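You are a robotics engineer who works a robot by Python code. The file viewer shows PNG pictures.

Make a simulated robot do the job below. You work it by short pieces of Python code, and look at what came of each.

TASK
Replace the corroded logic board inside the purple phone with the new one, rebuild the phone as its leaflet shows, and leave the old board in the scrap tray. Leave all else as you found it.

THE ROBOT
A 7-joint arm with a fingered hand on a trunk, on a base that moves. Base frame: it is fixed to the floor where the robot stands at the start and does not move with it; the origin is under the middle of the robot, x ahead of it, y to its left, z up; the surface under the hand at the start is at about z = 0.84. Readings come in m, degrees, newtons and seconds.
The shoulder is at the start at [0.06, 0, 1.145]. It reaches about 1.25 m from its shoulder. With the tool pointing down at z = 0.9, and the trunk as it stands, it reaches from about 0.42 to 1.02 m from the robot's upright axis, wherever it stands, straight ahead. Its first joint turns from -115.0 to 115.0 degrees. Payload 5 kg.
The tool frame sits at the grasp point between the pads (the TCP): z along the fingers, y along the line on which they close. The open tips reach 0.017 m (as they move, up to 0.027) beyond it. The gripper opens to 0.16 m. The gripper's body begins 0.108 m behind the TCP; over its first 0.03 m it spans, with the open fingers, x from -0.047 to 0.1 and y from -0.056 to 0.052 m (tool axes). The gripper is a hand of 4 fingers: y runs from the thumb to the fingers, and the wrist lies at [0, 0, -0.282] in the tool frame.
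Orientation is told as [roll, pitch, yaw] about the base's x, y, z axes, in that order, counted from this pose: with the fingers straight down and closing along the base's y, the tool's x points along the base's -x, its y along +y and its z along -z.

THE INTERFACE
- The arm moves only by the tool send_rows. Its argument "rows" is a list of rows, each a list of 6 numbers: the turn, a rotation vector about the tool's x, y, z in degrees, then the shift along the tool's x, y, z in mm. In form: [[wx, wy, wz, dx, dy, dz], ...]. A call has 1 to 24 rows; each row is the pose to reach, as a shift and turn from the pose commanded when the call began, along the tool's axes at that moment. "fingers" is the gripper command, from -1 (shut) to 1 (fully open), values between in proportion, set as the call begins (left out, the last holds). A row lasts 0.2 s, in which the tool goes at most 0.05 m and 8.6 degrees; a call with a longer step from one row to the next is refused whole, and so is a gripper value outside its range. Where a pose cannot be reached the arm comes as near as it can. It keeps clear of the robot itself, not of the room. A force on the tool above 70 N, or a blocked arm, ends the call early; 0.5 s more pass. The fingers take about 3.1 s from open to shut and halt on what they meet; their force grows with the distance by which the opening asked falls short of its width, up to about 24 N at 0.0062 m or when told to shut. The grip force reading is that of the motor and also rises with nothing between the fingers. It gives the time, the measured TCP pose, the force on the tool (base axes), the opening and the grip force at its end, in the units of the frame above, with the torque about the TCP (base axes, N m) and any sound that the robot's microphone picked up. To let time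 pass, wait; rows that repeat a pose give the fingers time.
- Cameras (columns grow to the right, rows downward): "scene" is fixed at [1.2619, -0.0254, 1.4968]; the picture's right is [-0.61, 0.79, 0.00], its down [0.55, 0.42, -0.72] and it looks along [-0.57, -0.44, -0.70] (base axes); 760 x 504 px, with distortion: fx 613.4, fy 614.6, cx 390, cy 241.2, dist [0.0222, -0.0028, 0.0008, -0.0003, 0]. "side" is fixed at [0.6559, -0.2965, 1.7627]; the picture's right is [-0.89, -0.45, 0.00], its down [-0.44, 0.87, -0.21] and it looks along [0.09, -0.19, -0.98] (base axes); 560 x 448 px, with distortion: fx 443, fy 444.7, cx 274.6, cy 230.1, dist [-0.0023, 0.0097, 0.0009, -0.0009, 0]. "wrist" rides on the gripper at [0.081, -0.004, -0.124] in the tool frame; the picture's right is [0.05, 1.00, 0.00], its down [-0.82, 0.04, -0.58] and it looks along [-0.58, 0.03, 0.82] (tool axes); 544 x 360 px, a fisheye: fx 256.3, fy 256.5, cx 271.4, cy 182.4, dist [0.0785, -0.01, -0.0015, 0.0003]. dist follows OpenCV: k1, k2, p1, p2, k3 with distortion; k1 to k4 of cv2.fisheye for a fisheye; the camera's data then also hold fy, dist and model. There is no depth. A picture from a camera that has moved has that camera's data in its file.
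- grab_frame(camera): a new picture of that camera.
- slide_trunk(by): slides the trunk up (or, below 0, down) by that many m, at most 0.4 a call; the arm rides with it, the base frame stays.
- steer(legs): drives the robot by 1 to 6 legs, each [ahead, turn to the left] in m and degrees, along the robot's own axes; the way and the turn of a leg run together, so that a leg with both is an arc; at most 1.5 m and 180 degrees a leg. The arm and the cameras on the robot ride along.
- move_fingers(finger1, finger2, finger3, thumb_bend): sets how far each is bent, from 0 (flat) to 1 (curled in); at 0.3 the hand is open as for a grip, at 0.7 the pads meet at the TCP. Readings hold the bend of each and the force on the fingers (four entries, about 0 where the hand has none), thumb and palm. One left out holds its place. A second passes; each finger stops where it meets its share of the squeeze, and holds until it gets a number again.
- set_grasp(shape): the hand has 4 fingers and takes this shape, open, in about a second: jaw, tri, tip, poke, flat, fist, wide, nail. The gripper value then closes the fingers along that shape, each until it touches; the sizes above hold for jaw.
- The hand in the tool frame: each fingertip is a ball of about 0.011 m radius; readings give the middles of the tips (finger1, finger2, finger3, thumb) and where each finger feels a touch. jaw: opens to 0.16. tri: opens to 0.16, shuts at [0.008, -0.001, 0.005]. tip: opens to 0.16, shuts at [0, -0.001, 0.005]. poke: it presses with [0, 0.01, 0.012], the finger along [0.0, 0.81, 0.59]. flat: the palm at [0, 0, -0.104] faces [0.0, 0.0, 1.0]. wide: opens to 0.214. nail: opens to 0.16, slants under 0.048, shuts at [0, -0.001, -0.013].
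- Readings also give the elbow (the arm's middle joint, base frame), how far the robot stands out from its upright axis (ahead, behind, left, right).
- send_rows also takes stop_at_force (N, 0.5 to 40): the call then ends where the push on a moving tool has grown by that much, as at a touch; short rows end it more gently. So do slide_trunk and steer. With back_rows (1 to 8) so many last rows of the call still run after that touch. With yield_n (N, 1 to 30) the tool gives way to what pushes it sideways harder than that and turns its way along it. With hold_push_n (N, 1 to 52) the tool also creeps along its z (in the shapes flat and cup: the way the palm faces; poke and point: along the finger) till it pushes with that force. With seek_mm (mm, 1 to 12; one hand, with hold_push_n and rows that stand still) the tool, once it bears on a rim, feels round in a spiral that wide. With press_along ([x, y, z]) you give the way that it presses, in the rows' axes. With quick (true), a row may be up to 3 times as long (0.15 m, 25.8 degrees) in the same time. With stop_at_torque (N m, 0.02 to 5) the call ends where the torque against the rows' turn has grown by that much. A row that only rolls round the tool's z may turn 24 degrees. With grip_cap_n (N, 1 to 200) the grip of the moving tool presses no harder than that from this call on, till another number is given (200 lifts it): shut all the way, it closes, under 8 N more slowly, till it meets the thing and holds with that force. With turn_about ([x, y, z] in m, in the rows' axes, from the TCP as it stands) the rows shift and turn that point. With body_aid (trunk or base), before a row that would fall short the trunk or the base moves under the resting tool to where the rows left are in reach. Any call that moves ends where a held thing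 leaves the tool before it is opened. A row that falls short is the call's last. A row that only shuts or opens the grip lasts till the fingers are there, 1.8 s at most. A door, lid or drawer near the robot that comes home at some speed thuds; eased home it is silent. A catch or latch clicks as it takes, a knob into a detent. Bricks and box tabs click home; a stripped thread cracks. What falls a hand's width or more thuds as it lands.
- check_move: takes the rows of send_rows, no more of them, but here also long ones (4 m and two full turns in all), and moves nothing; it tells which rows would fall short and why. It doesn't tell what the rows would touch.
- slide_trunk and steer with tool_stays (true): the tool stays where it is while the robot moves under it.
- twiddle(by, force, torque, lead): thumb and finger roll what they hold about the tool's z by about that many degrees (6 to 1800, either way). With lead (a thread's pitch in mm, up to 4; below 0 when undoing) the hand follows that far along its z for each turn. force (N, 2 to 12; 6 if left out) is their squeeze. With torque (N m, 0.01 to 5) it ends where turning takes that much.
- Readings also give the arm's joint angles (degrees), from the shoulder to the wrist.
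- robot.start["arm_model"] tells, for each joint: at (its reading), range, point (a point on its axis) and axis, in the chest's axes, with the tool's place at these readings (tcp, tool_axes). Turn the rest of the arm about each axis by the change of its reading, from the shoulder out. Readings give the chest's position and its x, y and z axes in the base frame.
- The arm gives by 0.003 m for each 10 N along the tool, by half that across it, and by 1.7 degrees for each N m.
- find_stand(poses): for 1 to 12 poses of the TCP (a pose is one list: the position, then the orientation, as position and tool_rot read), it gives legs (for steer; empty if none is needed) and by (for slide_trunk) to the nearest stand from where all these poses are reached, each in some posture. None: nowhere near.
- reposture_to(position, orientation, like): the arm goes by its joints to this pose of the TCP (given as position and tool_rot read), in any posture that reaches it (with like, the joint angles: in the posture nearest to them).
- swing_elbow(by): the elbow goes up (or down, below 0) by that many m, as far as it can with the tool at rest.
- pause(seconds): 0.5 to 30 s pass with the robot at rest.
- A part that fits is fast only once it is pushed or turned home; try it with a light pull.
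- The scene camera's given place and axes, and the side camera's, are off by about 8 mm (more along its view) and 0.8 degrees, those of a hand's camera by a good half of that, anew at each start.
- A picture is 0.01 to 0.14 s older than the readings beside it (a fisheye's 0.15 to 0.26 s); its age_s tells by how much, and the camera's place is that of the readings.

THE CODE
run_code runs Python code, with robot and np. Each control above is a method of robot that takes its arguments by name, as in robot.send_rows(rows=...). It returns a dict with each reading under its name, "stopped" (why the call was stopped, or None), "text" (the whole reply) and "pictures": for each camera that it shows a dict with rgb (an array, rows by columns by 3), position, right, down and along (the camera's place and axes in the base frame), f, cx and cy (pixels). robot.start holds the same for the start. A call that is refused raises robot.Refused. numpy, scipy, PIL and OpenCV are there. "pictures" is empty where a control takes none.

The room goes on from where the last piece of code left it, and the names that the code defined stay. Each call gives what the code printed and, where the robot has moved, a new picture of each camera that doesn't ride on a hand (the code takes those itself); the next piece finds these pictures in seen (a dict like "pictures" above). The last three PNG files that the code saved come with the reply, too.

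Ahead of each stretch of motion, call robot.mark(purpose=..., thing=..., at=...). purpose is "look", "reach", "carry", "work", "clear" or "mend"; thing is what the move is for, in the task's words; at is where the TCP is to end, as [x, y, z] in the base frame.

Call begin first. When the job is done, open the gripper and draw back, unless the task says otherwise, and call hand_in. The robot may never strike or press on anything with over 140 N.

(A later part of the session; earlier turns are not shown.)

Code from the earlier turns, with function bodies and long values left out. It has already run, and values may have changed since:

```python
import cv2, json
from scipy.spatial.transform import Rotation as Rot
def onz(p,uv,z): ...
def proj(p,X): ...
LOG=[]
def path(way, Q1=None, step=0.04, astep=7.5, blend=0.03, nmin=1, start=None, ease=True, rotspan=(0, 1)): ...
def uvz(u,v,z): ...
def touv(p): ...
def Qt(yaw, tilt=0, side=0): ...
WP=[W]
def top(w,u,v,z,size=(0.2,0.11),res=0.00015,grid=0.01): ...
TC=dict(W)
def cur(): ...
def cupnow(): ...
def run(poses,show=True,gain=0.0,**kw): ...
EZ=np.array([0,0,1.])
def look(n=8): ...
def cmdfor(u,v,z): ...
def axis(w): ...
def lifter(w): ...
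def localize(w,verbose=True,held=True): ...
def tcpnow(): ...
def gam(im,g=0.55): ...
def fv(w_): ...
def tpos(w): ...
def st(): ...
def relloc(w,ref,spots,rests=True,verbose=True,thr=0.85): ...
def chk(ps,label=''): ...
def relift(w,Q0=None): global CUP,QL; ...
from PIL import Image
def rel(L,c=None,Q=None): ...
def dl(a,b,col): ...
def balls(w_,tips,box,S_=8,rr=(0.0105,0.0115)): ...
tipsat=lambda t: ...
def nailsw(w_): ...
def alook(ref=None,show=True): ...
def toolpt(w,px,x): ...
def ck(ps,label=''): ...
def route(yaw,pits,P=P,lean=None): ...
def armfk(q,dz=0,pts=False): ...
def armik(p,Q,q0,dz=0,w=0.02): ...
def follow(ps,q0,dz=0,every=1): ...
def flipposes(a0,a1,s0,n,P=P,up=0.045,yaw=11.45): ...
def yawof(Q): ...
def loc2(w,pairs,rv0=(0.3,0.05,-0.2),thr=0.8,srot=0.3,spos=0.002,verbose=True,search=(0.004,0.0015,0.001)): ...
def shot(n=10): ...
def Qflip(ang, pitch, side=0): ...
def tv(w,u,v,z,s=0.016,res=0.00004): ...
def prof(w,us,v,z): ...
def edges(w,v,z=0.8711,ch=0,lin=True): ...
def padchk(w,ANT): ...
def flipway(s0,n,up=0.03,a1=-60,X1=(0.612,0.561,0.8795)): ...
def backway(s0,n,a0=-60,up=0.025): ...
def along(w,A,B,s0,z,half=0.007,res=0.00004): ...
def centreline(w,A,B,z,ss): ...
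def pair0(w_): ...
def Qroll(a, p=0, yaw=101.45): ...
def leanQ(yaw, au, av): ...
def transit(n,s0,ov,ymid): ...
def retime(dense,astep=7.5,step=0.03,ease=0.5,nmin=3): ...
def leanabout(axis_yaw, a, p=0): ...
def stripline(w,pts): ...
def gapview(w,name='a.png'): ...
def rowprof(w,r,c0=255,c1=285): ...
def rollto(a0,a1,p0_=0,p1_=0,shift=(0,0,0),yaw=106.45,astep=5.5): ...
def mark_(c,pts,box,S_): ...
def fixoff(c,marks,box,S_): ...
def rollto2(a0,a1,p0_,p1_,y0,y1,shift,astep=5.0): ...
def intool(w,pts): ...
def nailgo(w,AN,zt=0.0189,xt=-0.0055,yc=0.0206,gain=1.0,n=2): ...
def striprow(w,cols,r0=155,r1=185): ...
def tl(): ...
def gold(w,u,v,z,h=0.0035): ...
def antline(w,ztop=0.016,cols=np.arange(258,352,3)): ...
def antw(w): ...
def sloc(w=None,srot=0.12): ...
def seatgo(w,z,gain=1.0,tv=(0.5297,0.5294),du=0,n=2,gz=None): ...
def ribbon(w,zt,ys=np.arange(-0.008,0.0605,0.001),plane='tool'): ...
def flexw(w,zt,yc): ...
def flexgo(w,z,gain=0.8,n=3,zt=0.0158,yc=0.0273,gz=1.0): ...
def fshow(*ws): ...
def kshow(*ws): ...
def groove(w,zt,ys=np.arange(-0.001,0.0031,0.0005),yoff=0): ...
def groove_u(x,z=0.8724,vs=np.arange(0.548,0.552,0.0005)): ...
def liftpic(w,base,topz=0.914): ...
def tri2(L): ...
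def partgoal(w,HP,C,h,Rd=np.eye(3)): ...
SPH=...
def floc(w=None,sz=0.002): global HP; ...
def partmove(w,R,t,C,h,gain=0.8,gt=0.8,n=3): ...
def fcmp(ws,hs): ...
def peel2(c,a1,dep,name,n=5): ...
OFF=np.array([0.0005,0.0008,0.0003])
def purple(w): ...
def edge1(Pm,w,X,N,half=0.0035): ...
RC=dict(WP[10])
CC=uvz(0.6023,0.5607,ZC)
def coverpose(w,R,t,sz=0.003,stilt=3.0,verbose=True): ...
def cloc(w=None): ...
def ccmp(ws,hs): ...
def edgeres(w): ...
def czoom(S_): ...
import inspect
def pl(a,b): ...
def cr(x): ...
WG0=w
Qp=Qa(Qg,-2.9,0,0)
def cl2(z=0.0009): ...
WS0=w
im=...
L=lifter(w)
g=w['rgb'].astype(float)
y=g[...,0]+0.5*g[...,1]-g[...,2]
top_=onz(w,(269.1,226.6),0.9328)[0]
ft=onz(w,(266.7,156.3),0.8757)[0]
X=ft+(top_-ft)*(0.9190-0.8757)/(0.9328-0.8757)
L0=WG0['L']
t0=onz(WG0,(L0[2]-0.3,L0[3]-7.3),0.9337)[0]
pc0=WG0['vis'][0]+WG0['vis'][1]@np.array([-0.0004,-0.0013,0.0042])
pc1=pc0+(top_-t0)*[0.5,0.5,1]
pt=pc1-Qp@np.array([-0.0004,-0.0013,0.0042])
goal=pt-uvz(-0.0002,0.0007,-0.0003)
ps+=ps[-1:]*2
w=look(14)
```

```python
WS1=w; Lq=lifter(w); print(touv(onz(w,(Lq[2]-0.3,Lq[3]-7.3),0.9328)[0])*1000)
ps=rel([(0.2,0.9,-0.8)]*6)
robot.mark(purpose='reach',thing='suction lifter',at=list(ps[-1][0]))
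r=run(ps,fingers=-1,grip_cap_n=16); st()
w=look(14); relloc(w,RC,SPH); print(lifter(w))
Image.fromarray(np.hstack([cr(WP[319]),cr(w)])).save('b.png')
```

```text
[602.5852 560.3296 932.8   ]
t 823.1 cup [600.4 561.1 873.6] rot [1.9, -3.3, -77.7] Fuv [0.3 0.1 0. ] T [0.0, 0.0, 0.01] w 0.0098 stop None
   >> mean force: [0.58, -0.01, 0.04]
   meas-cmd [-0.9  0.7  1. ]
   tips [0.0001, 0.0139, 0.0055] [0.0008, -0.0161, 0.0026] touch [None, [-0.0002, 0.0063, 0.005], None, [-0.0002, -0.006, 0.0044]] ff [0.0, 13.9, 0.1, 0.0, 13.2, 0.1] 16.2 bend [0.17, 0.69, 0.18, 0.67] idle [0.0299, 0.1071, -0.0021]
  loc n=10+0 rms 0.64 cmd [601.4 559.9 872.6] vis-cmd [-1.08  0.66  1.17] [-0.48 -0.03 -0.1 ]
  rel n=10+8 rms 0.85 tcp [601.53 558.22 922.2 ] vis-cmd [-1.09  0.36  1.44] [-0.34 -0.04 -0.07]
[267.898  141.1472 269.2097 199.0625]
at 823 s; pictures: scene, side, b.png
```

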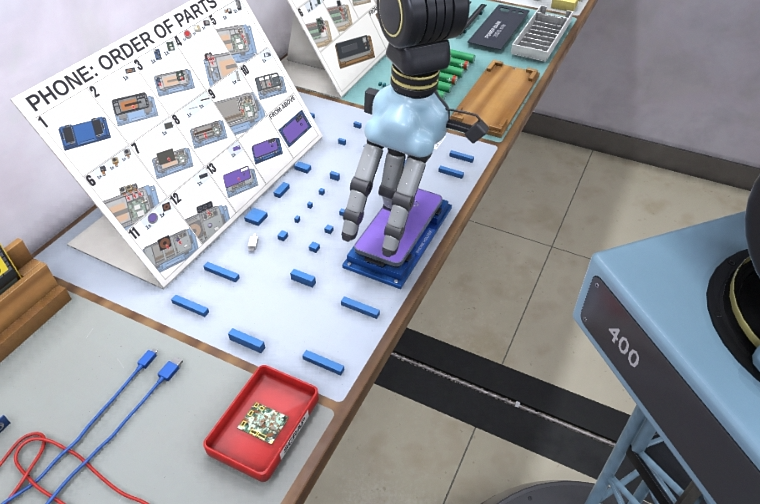

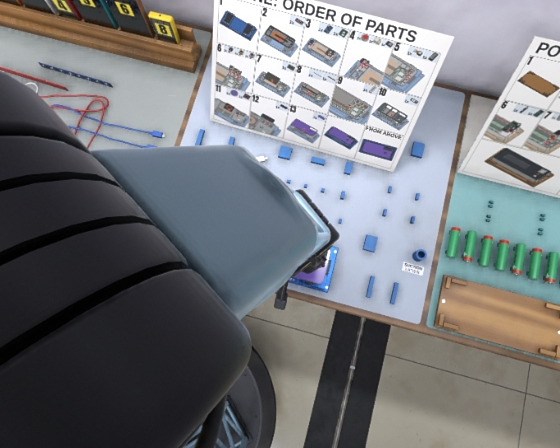

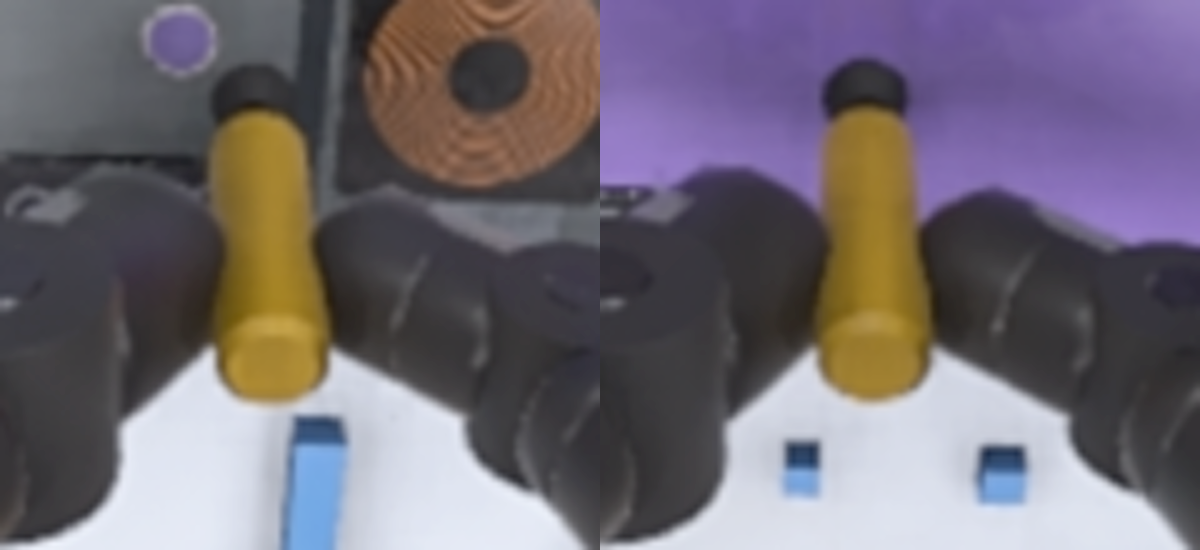

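```python
HELD=True; CUPZ=0.0488; localize(w); relloc(w,RC,SPH); CUP=w['cupt'].copy(); print(CUP)
ps=rel([(0,0,0.8),(0,0,1.4),(0,0,1.9),(0,0,2.3),(0,0,2.3),(0,0,2.3),(0,0,2.3)])
robot.mark(purpose='work',thing='back cover',at=list(ps[-1][0]))
r=run(ps); st()
w=look(14); relloc(w,RC,SPH); R,t=coverpose(w,np.eye(3),CC); edgeres(w)
```

```text
loc n=10+0 rms 0.64 cmd [601.4 559.9 872.6] vis-cmd [-1.08  0.66  1.17] [-0.48 -0.03 -0.1 ] cup [602.1 559.8 873.1] L [267.9 141.1 269.2 199.1]
  rel n=10+8 rms 0.85 tcp [601.53 558.22 922.2 ] vis-cmd [-1.09  0.36  1.44] [-0.34 -0.04 -0.07]
[ 0.001  -0.0011  0.0488]
t 824.6 cup [603.7 559.8 873.3] rot [1.8, -3.3, -77.7] Fuv [-0.6  0.2 -3.3] T [0.0, 0.03, -0.02] w 0.0096 stop None
   >> mean force: [-0.44, 0.13, -3.46]
   meas-cmd [0.8 0.2 0. ]
   tips [0.0001, 0.0139, 0.0055] [0.0008, -0.0161, 0.0026] touch [None, [0.0001, 0.0058, 0.0053], None, [-0.0002, -0.0058, 0.0044]] ff [0.0, 12.9, 0.1, 0.0, 13.1, 0.0] 16.4 bend [0.27, 0.69, 0.27, 0.67] idle [0.0304, 0.0957, 0.0052]
  loc n=10+0 rms 0.48 cmd [603.2 559.1 874.3] vis-cmd [ 0.2   0.81 -0.5 ] [-0.45  0.03 -0.11] cup [602.5 559.6 873.7] L [266.7 140.7 269.8 198.3]
  rel n=10+7 rms 0.58 tcp [602.78 558.16 922.78] vis-cmd [ 0.16  0.3  -0.27] [-0.38 -0.   -0.05]
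   cover n=77 rms 0.79 off [-0.02 -0.12  0.1 ] normal u,v [0.03 0.03] yaw 0.12
{'((0.0), (-1.0)) left': 0.02, '((0.0), (-1.0)) right': 0.18, '((1.0), (0.0)) right': 0.0, '((-1.0), (0.0)) left': 0.08, '((0.0), (1.0)) left': 0.07}
at 825 s; pictures: scene, side
```

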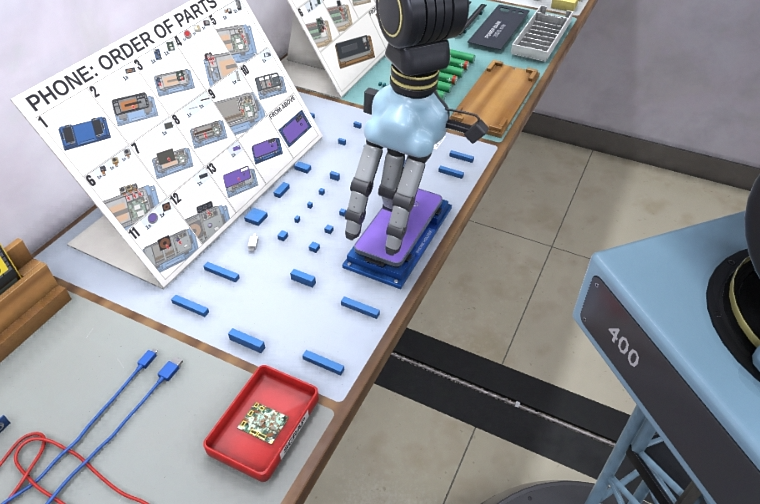

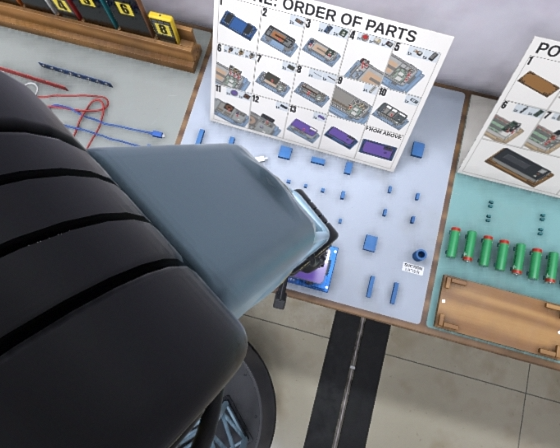

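```python
QL=cur()[1]; c=cupnow(); print(c)
r=peel2(c,-15,0.0021,'back cover')
w=look(8)
Image.fromarray(cr(w)).save('b.png')
```

```text
[0.6032 0.5591 0.8743]
 every row is in reach
t 826.5 cup [602.3 558.4 874.5] rot [16.8, -3.2, -78.3] Fuv [0.  0.  0.8] T [0.0, -0.02, 0.04] w 0.0096 stop None
   meas-cmd [-0.7 -1.   0.8]
   tips [0.0001, 0.0139, 0.0055] [0.0008, -0.0161, 0.0026] touch [None, [-0.0001, 0.0068, 0.0054], None, [-0.0008, -0.0058, 0.0038]] ff [0.1, 14.9, 0.2, 0.0, 14.7, 0.0] 16.3 bend [0.27, 0.68, 0.27, 0.68] idle [0.0304, 0.0957, 0.0052]
  loc n=9+0 rms 0.44 cmd [603.2 559.1 873.7] vis-cmd [0.09 0.6  1.19] [-0.29  0.17 -0.04] cup [602.1 559.8 874.5] L [266.2 141.1 271.2 199.1]
at 826 s; pictures: scene, side, b.png
```

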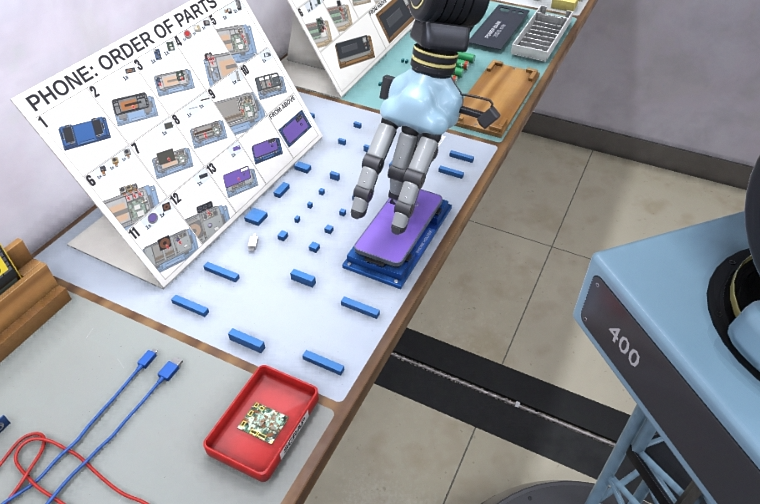

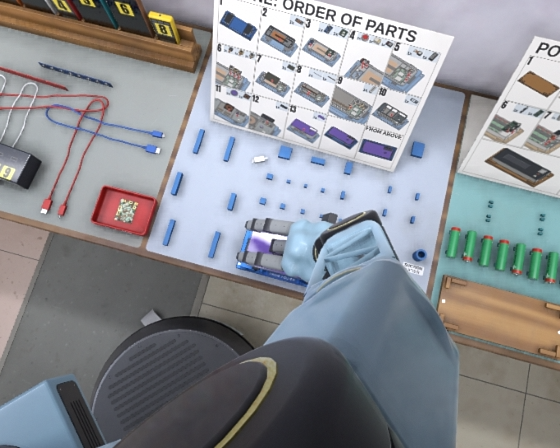

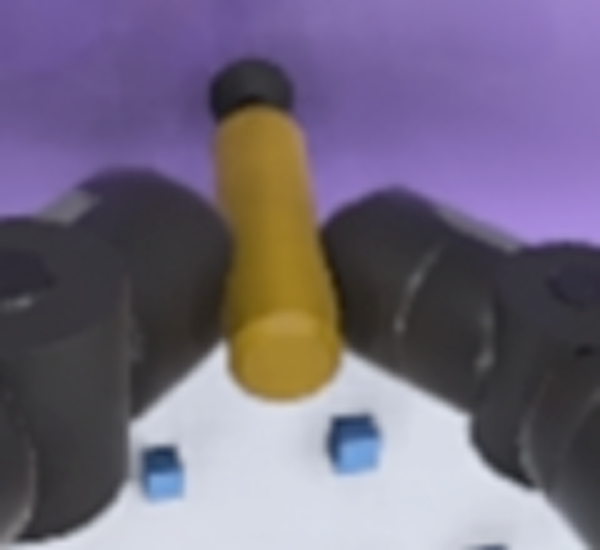

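```python
ps=rel([(0,0,1.2),(0,0,2.4),(-0.3,0,3.8),(-0.8,0,5.4),(-1.5,0,7.5)])
robot.mark(purpose='clear',thing='suction lifter',at=list(ps[-1][0]))
r=run(ps,stop_at_force=4.0); st()
w=look(14); relloc(w,RC,SPH); R,t=coverpose(w,np.eye(3),CC); edgeres(w)
print(axis(w)[0])
Image.fromarray(cv2.resize(np.clip(w['rgb'],0,255).astype(np.uint8),None,fx=2,fy=2,interpolation=cv2.INTER_CUBIC)).save('a.png')
```

```text
t 827.8 cup [601.6 559.9 881.7] rot [16.7, -3.2, -78.4] Fuv [-0.2 -1.   0. ] T [-0.01, 0.0, 0.01] w 0.0096 stop None
   meas-cmd [0.2 0.5 0.6]
   tips [0.0001, 0.0139, 0.0055] [0.0008, -0.0161, 0.0026] touch [None, [0.0011, 0.0071, 0.0046], None, [0.0002, -0.0058, 0.0047]] ff [0.1, 14.6, 0.1, 0.0, 14.7, 0.0] 15.9 bend [0.27, 0.68, 0.27, 0.68] idle [0.0304, 0.0957, 0.0052]
  loc n=9+0 rms 0.44 cmd [601.7 559.1 881.2] vis-cmd [ 0.37  1.18 -1.  ] [-0.3   0.13 -0.05] cup [601.2 560.1 879.9] L [266.7 140.8 270.9 199.1]
  rel n=8+5 rms 1.46 tcp [588.82 558.83 927.41] vis-cmd [ 0.31  0.97 -0.79] [-0.23  0.08  0.01]
   cover n=77 rms 0.91 off [ 0.03 -0.03  0.26] normal u,v [0.18 0.32] yaw 0.05
{'((0.0), (-1.0)) left': -0.21, '((0.0), (-1.0)) right': -0.03, '((1.0), (0.0)) right': 0.02, '((-1.0), (0.0)) left': 0.1, '((0.0), (1.0)) left': 0.21}
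[-12.75   2.31]
at 828 s; pictures: scene, side, a.png
```

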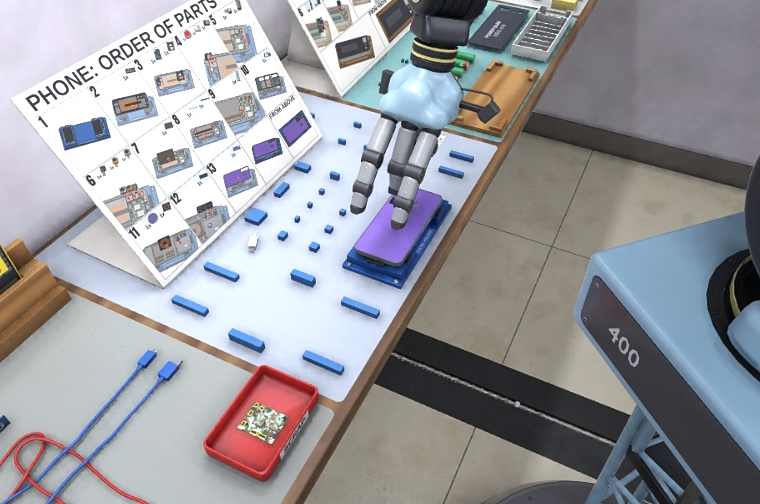

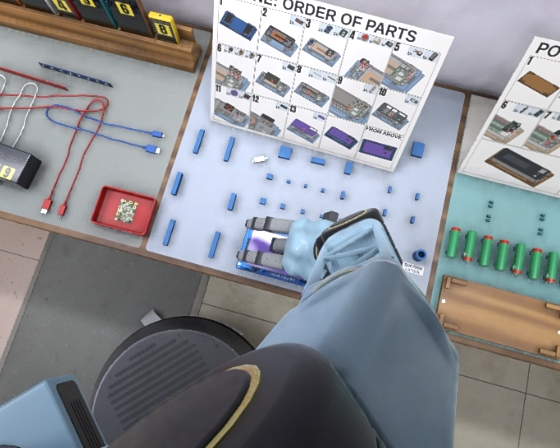

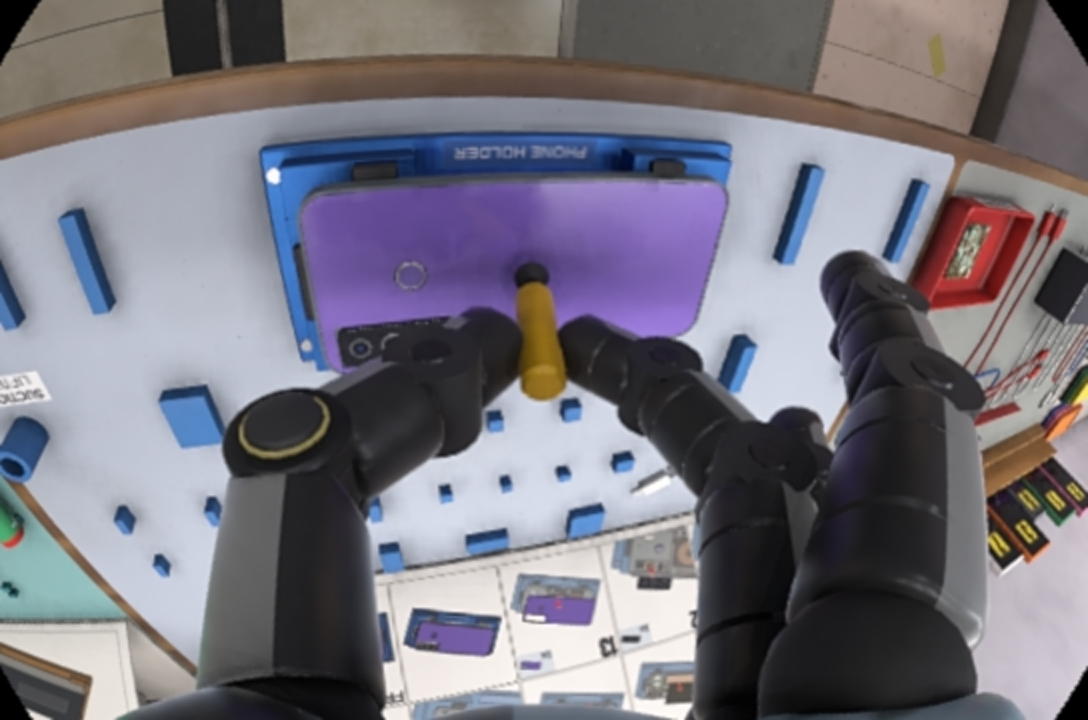

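```python
WF=w
relift(w,Qt(-78.55)); print(CUP, Rot.from_matrix(QL@Qt(-78.55).T).as_rotvec(degrees=True))
for i in range(4,10):
    x=WP[i]; print(i,np.round(touv(x['tcp'][0])*1000,1), np.round(tpos(x)*1000,1) if 'vis' in x else None, x.get('L'), x.get('cup'))
def cr2(x): return gam(cv2.resize(np.clip(x['rgb'],0,255).astype(np.uint8)[90:220,215:325],None,fx=4,fy=4,interpolation=cv2.INTER_CUBIC),0.8)
Image.fromarray(np.hstack([cr2(WP[i]) for i in (5,6,7,8)])).save('a.png')
Image.fromarray(cv2.resize(np.clip(WP[8]['rgb'],0,255).astype(np.uint8),None,fx=2,fy=2,interpolation=cv2.INTER_CUBIC)).save('b.png')
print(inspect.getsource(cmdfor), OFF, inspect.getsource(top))
```

```text
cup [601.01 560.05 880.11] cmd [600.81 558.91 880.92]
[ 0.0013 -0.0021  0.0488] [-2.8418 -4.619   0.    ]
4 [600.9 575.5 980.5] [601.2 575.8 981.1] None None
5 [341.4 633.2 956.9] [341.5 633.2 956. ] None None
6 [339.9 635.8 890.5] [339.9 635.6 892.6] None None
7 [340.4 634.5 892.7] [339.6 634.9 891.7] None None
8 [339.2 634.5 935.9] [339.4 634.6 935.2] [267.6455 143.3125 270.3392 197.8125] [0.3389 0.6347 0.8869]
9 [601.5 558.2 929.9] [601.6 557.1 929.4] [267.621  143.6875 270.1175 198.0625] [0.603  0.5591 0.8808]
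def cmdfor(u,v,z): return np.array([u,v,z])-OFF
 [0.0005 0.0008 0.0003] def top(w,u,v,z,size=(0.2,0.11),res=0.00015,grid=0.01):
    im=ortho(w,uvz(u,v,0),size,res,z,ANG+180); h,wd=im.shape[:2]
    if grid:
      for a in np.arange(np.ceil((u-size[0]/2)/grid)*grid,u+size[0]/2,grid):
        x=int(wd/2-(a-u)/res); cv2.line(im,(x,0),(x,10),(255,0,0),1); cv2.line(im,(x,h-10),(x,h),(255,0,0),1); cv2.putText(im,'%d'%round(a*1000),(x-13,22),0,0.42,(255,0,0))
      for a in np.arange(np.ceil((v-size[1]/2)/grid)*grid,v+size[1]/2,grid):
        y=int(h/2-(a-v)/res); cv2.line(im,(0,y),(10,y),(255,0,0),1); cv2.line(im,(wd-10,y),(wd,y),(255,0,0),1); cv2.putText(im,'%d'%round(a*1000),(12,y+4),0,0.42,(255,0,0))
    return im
at 828 s; pictures: a.png, b.png
```

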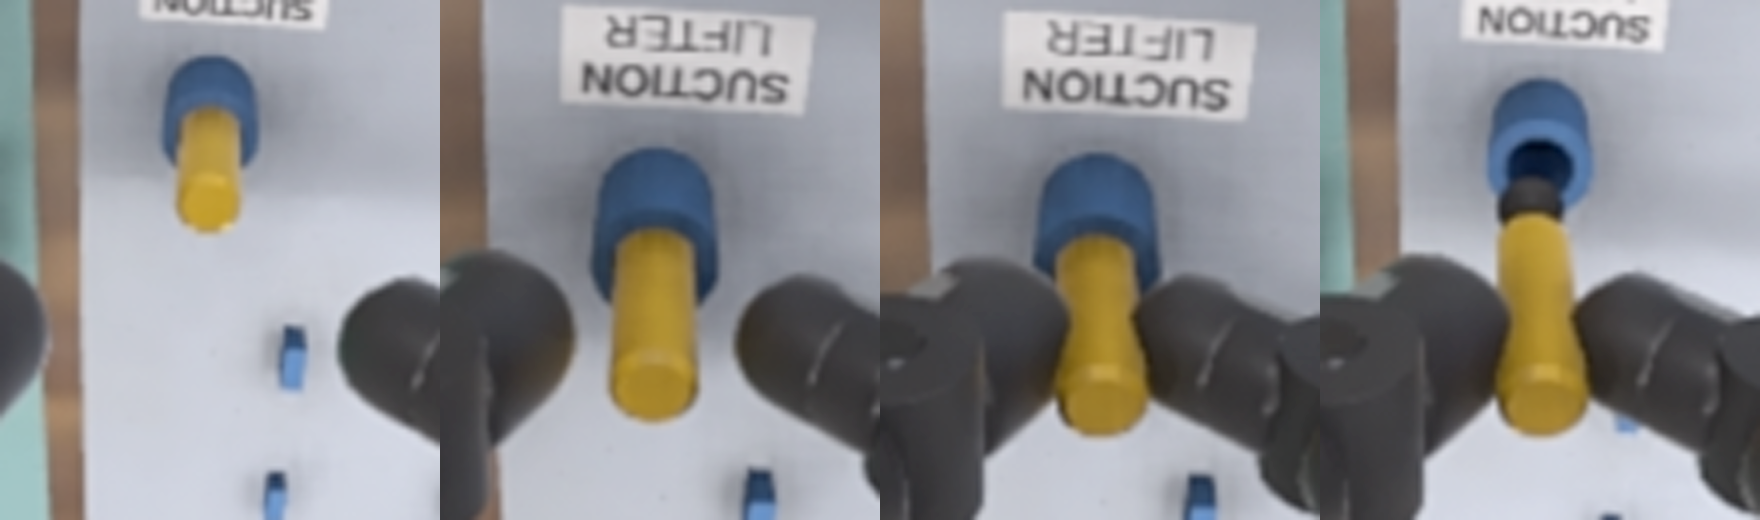

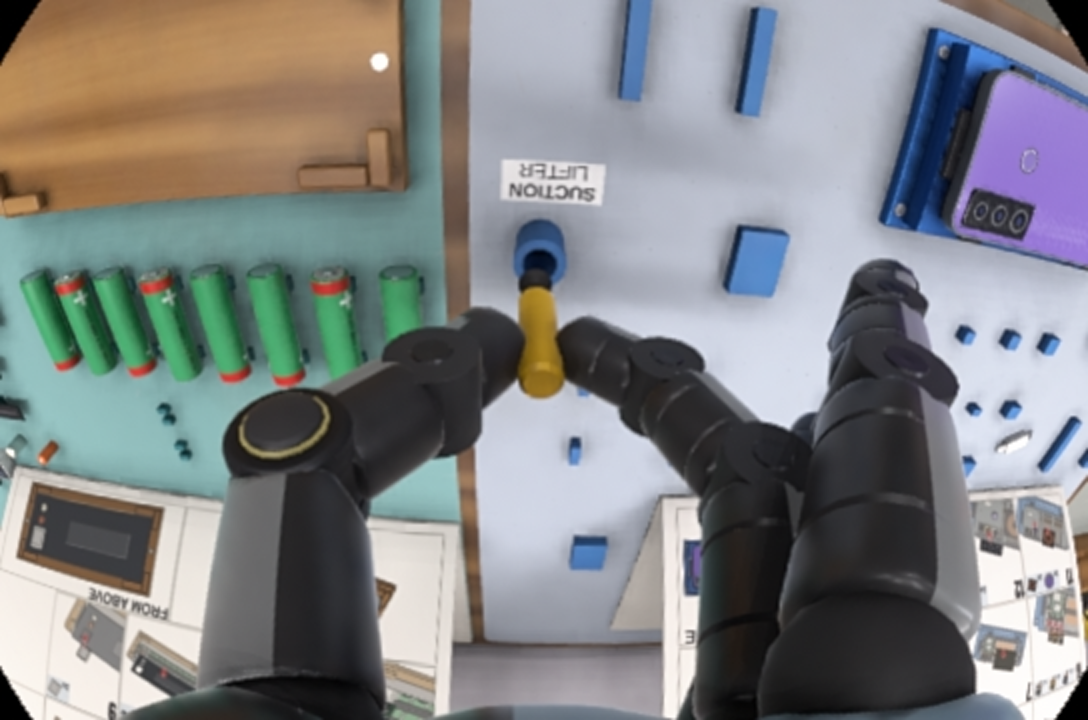

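```python
ims=[gam(top(WP[i],0.340,0.635,0.868,size=(0.032,0.032),res=0.00006,grid=0.005),0.8) for i in (8,6,5)]
for im in ims:
    h=im.shape[0]
    for rr in (0.0065,0.0105): cv2.circle(im,(int(h/2-0.0003/0.00006),int(h/2-0.0003/0.00006)),int(rr/0.00006),(255,255,0),1)
Image.fromarray(np.hstack(ims)).save('a.png')
# cup size, on the cover
im=gam(top(WS0,0.6025,0.560,0.8753,size=(0.032,0.032),res=0.00006,grid=0.005),0.8); h=im.shape[0]
cv2.circle(im,(h//2,h//2),int(0.006/0.00006),(255,255,0),1)
im2=gam(top(WS1,0.6025,0.560,0.8753,size=(0.032,0.032),res=0.00006,grid=0.005),0.8); cv2.circle(im2,(h//2,h//2),int(0.006/0.00006),(255,255,0),1)
Image.fromarray(np.hstack([im,im2])).save('b.png')
```

```text
at 828 s; pictures: a.png, b.png
```

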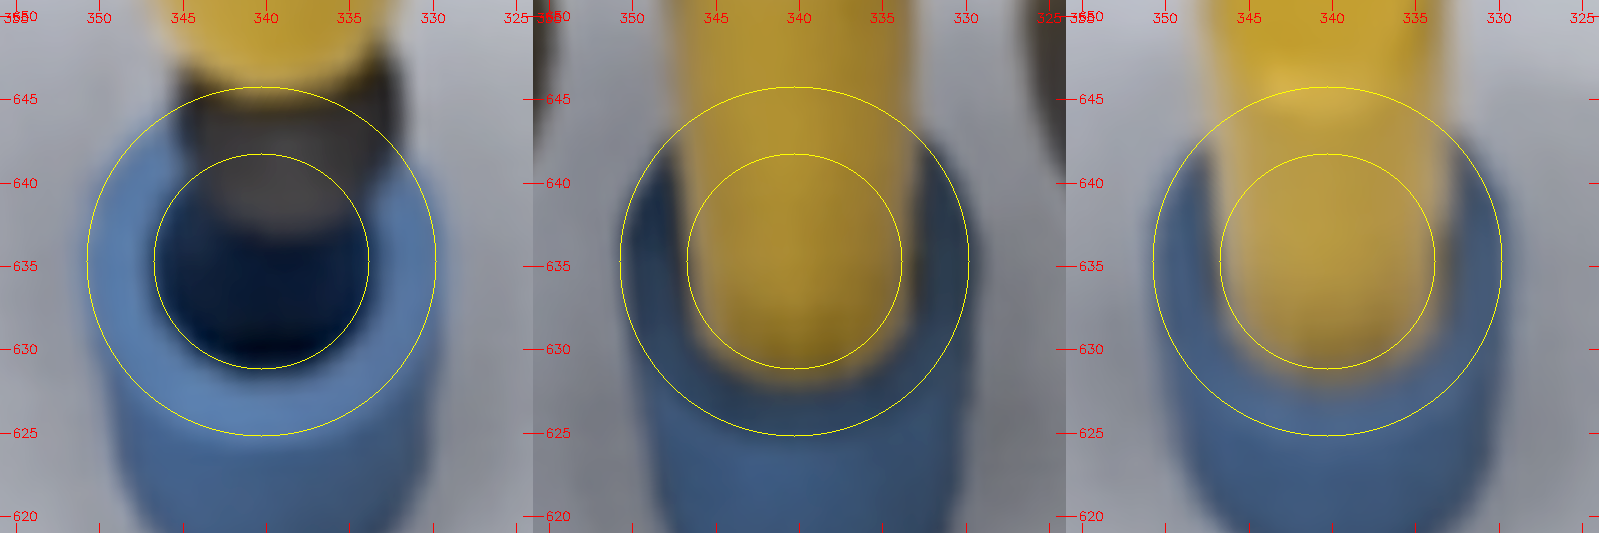

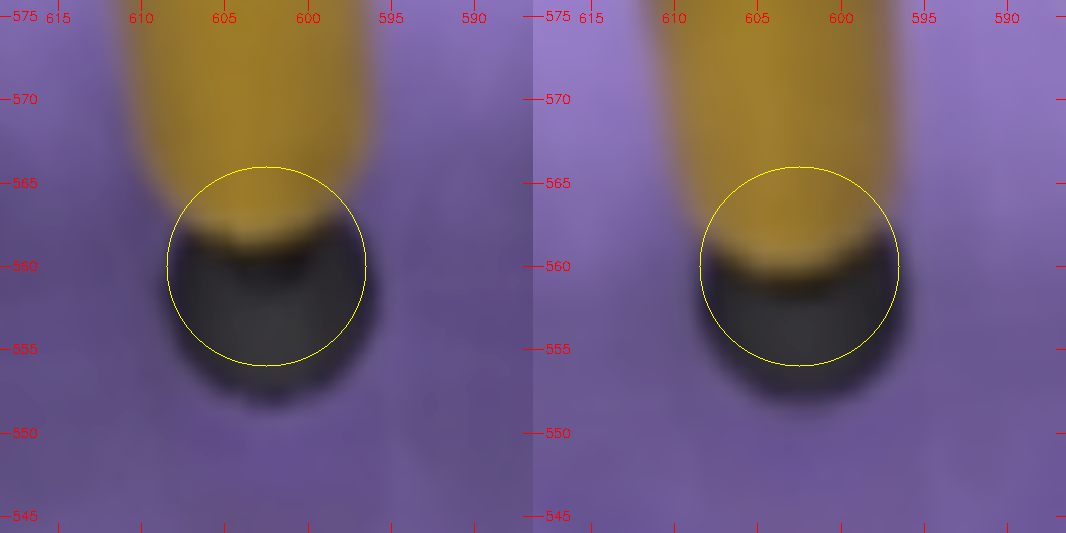

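```python
xg=[x for x in WP[-6:] if 'L' in x and abs(x['L'][0]-267.9)<0.1][0]
q=proj(xg,uvz(0.6023,0.5580,0.8753))[0]; DQ=q-xg['L'][:2]; pv,Qv=xg['vis']; ct=Qv.T@(uvz(0.6023,0.5580,0.8753)-pv); ZT=ct[2]; print(DQ,ct,axis(xg)[0])
def truecup(w):
    c=onz(TC,w['L'][:2]+DQ,ZT)[0]; pv,Qv=w['vis']; return c,touv(pv+Qv@c)
CUPT,_=truecup(WF); print(CUPT,_)
BORE=np.array([0.3403,0.6350,0.868])
# vis-cmd there was about (-0.3,0.2,0) in my first pictures
goal=uvz(BORE[0]+0.0001,BORE[1]-0.0003,0.872)-QL@CUPT
p0=cur()[0]
way=[p0+uvz(-0.012,0.003,0.018),goal+EZ*0.024,goal+EZ*0.003,goal]
ps=path(way,QL,step=0.032,blend=0.03,rotspan=(0,0.7)); ps+=ps[-1:]*2; print(len(ps)); chk(ps)
for p,Q in ps: print(np.round(touv(p+Q@CUPT)*1000,1))
```

```text
[-0.2037 -2.2245] [ 0.0027 -0.0008  0.0468] [0.13 2.02]
[ 0.003  -0.0018  0.0468] [0.6007 0.5583 0.882 ]
17
 every row is in reach
[595.7 558.2 889.3]
[588.5 560.1 895.9]
[575.4 563.9 899.2]
[557.5 569.2 899.8]
[534.7 576.  899.3]
[507.8 584.  898.7]
[478.2 592.8 898.1]
[447.5 602.  897.6]
[417.8 610.8 897.1]
[391.7 618.8 896.7]
[370.1 625.5 896.4]
[353.1 630.7 895. ]
[341.8 634.3 889.5]
[340.4 634.7 880. ]
[340.4 634.7 872. ]
[340.4 634.7 872. ]
[340.4 634.7 872. ]
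at 828 s; pictures: scene, side
```

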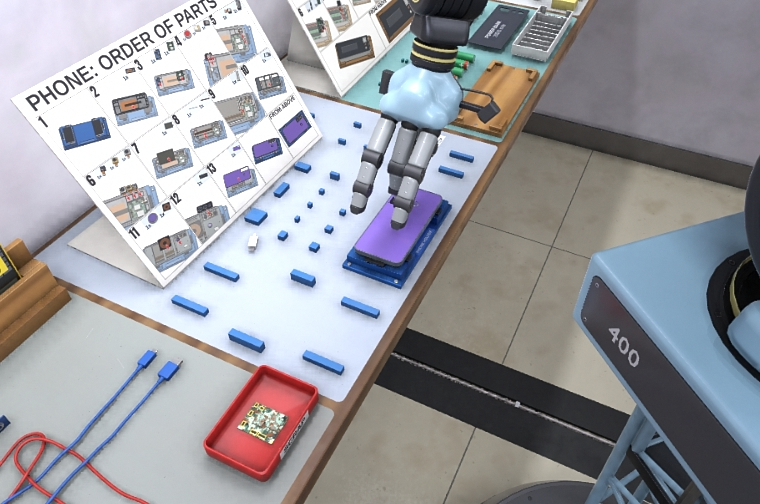

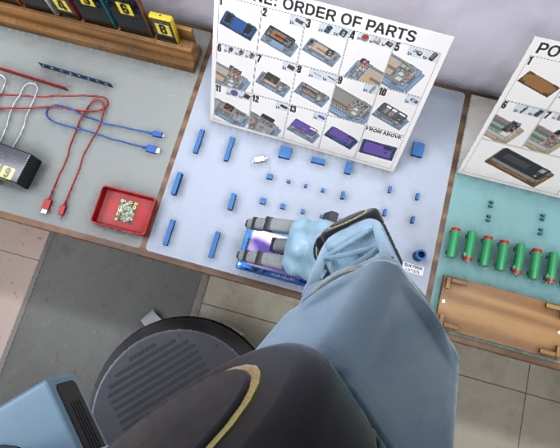

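```python
ps=ps[:-3]+[(goal+EZ*0.0025,QL)]+ps[-3:]
robot.mark(purpose='carry',thing='suction lifter',at=list(goal-EZ*0.026))
r=run(ps); st()
def hl():
    w=look(14); c,cu=truecup(w); print('   true cup',(cu*1000).round(2),'axis',axis(w)[0],'in hand',(c*1000).round(2))
    a=gam(top(w,0.340,0.635,0.868,size=(0.032,0.032),res=0.00006,grid=0.005),0.8); b=gam(top(w,0.340,0.635,cu[2],size=(0.032,0.032),res=0.00006,grid=0.005),0.8); h=a.shape[0]
    def ci(im,u,v,rr,col): cv2.circle(im,(int(h/2-(u-0.34)/0.00006),int(h/2-(v-0.635)/0.00006)),int(rr/0.00006),col,1)
    for rr in (0.007,0.0109): ci(a,BORE[0],BORE[1],rr,(255,255,0))
    ci(b,cu[0],cu[1],0.0064,(0,255,0))
    Image.fromarray(np.hstack([a,b])).save('a.png'); Image.fromarray(cr(w)).save('b.png'); return w,cu
w,cu=hl()
```

```text
t 831.5 cup [339.9 635.9 872.1] rot [3.8, -3.9, -78.7] Fuv [ 0.2 -0.2  0.2] T [0.0, 0.01, 0.02] w 0.0096 stop None
   >> mean force: [-0.24, -0.01, 0.03]
   meas-cmd [-0.2 -0.8  2. ]
   tips [0.0001, 0.0139, 0.0055] [0.0008, -0.0161, 0.0026] touch [None, [-0.0003, 0.0067, 0.0046], None, [-0.0002, -0.0059, 0.0042]] ff [0.1, 14.5, 0.0, 0.0, 14.6, 0.0] 15.8 bend [0.27, 0.68, 0.27, 0.68] idle [0.0304, 0.0957, 0.0052]
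  loc n=7+0 rms 0.51 cmd [340.2 636.5 870.1] vis-cmd [-0.31 -0.3   1.09] [-0.2   0.12 -0.22] cup [339.9 636.2 871.2] L [266.7 140.7 270.9 199.2]
   true cup [340.09 634.34 873.08] axis [0.16 1.57] in hand [ 3.05 -1.76 46.82]
at 832 s; pictures: scene, side, a.png, b.png
```

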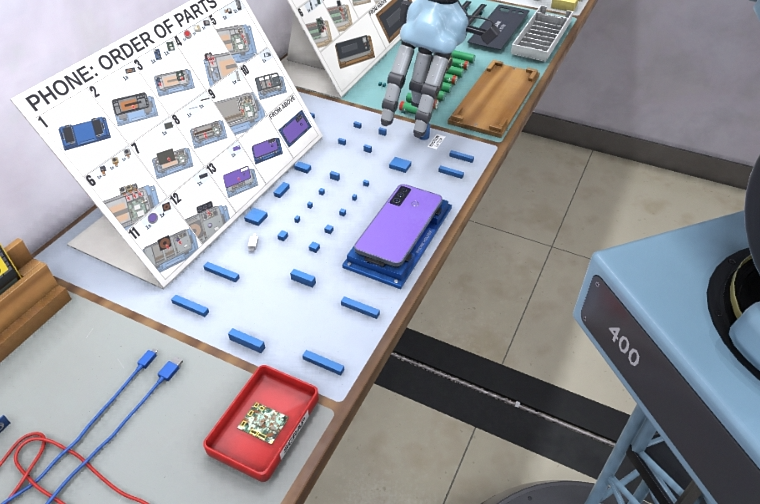

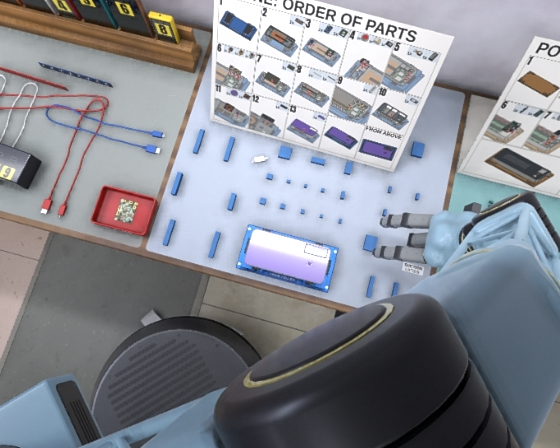

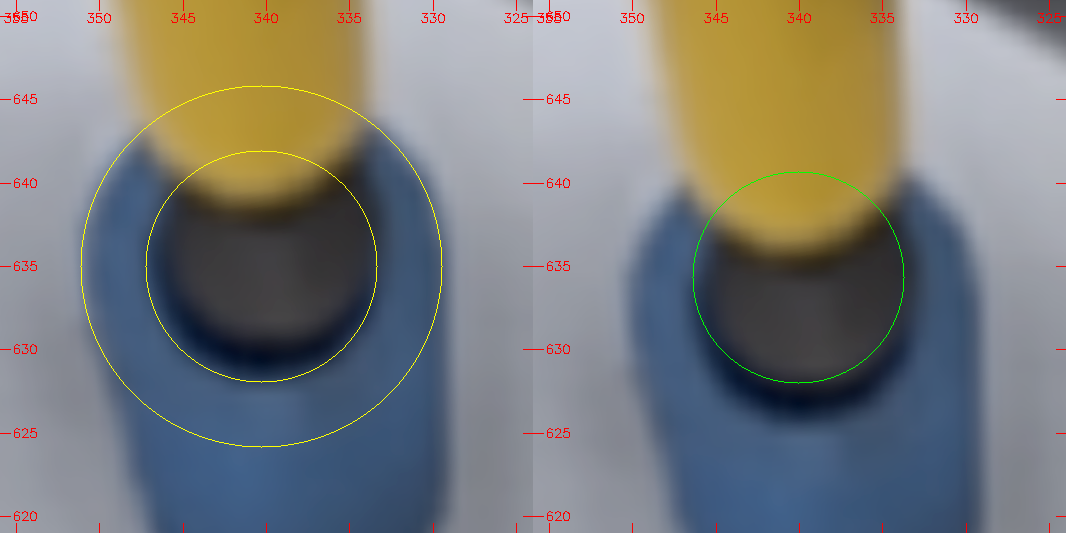

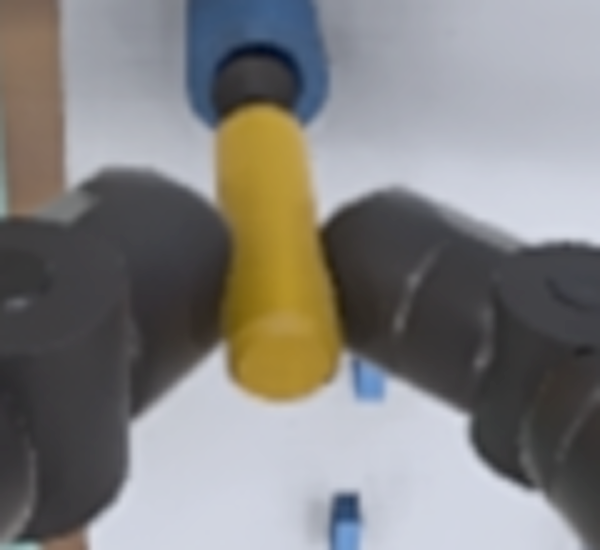

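```python
WH0=w
zs=[-1.5,-3,-4.5,-6,-8,-10.5,-13,-15.5,-18,-21,-23.5,-25.5,-27,-28.2,-29.3,-30.3,-31.3]
L=[(0.6*min(1,-z/3),0.6*min(1,-z/3),z) for z in zs]
ps=rel(L)
robot.mark(purpose='carry',thing='suction lifter',at=list(ps[-4][0]))
r=run(ps,stop_at_force=2.5); st()
w,cu=hl()
```

```text
t 834.5 cup [339.8 636.5 848.7] rot [3.8, -3.9, -78.7] Fuv [ 0.6 -0.2 -0.3] T [0.0, 0.01, -0.02] w 0.0096 stop stopped in row 12: the force on the tool changed by as much as was asked; the commanded pose now lies on the row's line, as far along as the tool got
   >> stopped in row 12: the force on the tool changed by as much as was asked; the commanded pose now lies on the row's line, as far along as the tool got
   tips [0.0001, 0.0139, 0.0055] [0.0008, -0.0161, 0.0026] touch [None, [0.0002, 0.0056, 0.0046], None, [-0.0001, -0.0058, 0.0043]] ff [0.1, 14.7, 0.0, 0.0, 14.7, 0.1] 16.6 bend [0.27, 0.68, 0.27, 0.68] idle [0.0304, 0.0957, 0.0052]
  loc n=7+0 rms 0.67 cmd [340.8 637.1 848.7] vis-cmd [-0.85 -0.09  0.66] [-0.23  0.12 -0.21] cup [340.6 637.6 849.4] L [267.5 141.5 271.1 199.1]
   true cup [340.81 635.79 851.31] axis [-0.41  0.81] in hand [ 2.41 -1.09 46.82]
at 834 s; pictures: scene, side, a.png, b.png
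```

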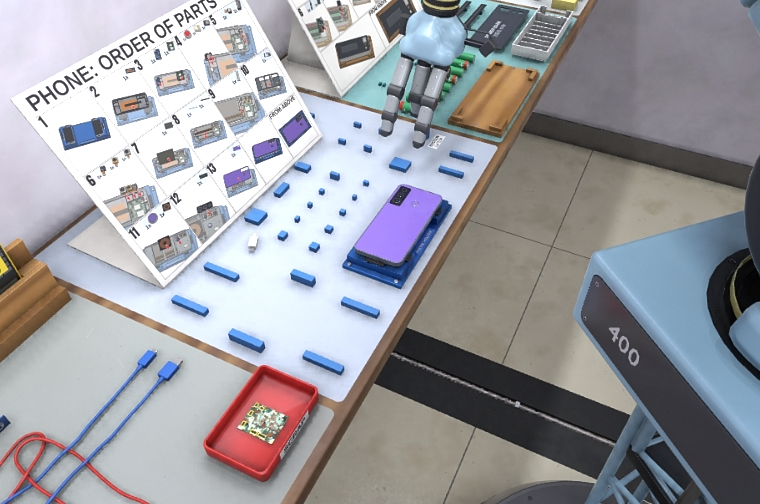

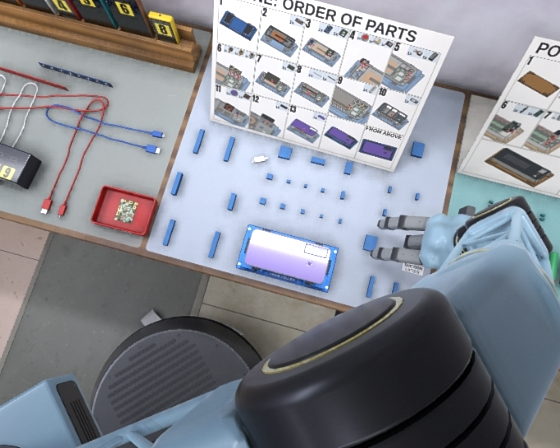

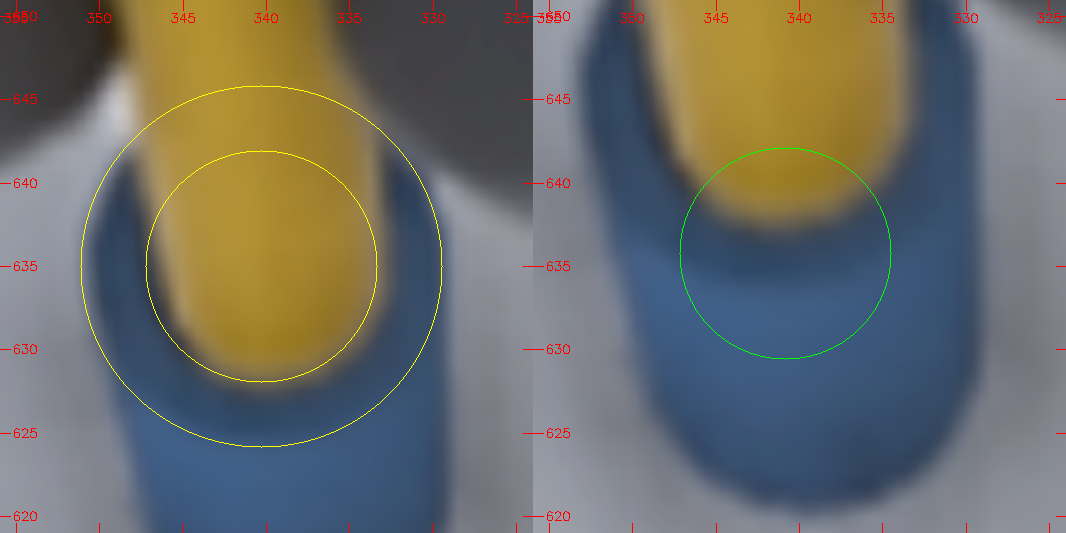

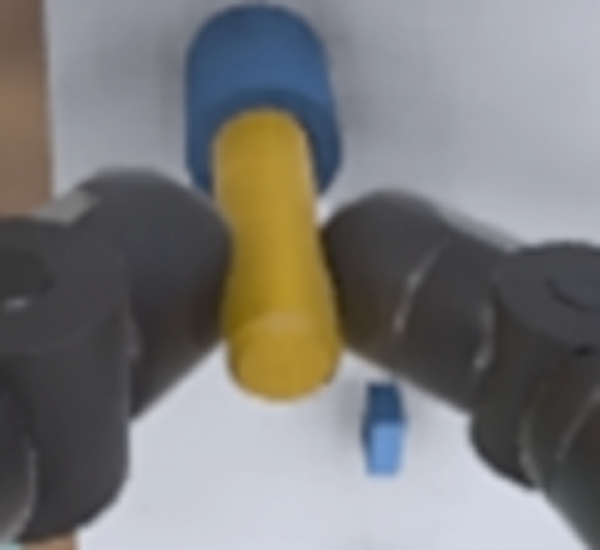

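```python
print(tpos(w)*1000, tcpnow()*1000, LOG[-1]['text'][:300])
zs=[-1.0,-2.2,-3.4,-4.6,-5.6,-6.6,-7.5,-8.4,-9.2]
L=[(0.7*min(1,-z/2),0.5*min(1,-z/2),z) for z in zs]
ps=rel(L)
robot.mark(purpose='carry',thing='suction lifter',at=list(ps[-3][0]))
r=run(ps,stop_at_force=3.0); st()
w,cu=hl(); print(tpos(w)*1000)
```

```text
[338.7973 634.9961 898.158 ] [339.5063 635.2604 897.5   ] clock: 834.5
position: [0.4579, -0.5546, 0.8975]
tool_rot: [3.8, -3.9, -78.7]
force: [0.6, 0.3, -0.3]
ft_torque: [0.0, 0.01, -0.02]
width: 0.0096
finger_force: 16.6
shape: tip
bend: [0.27, 0.68, 0.27, 0.68]
finger forces: [0.1, 14.7, 0.0, 0.0, 14.7, 0.1]
fingertips: [[0.0304, 0.0957, 0.0052], [0.000
t 836.6 cup [341.1 638.  840.1] rot [3.8, -3.9, -78.7] Fuv [ 0.3  0.1 -0.4] T [0.01, -0.06, -0.01] w 0.0096 stop None
   meas-cmd [-0.3  0.2  0.6]
   tips [0.0001, 0.0139, 0.0055] [0.0008, -0.0161, 0.0026] touch [None, [-0.0002, 0.0069, 0.0049], None, [-0.0013, -0.0059, 0.0039]] ff [0.0, 14.6, 0.0, 0.1, 14.6, 0.0] 15.7 bend [0.27, 0.68, 0.27, 0.68] idle [0.0304, 0.0957, 0.0052]
  loc n=7+0 rms 0.66 cmd [341.5 637.6 839.5] vis-cmd [-0.45  0.64  1.53] [-0.21  0.1  -0.21] cup [341.9 643.2 841.4] L [267.5 146.7 271.1 199.3]
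   true cup [342.11 641.28 843.28] axis [-0.62 -3.3 ] in hand [-1.86 -0.88 46.82]
[339.8866 636.2356 889.8238]
at 837 s; pictures: scene, side, a.png, b.png
```

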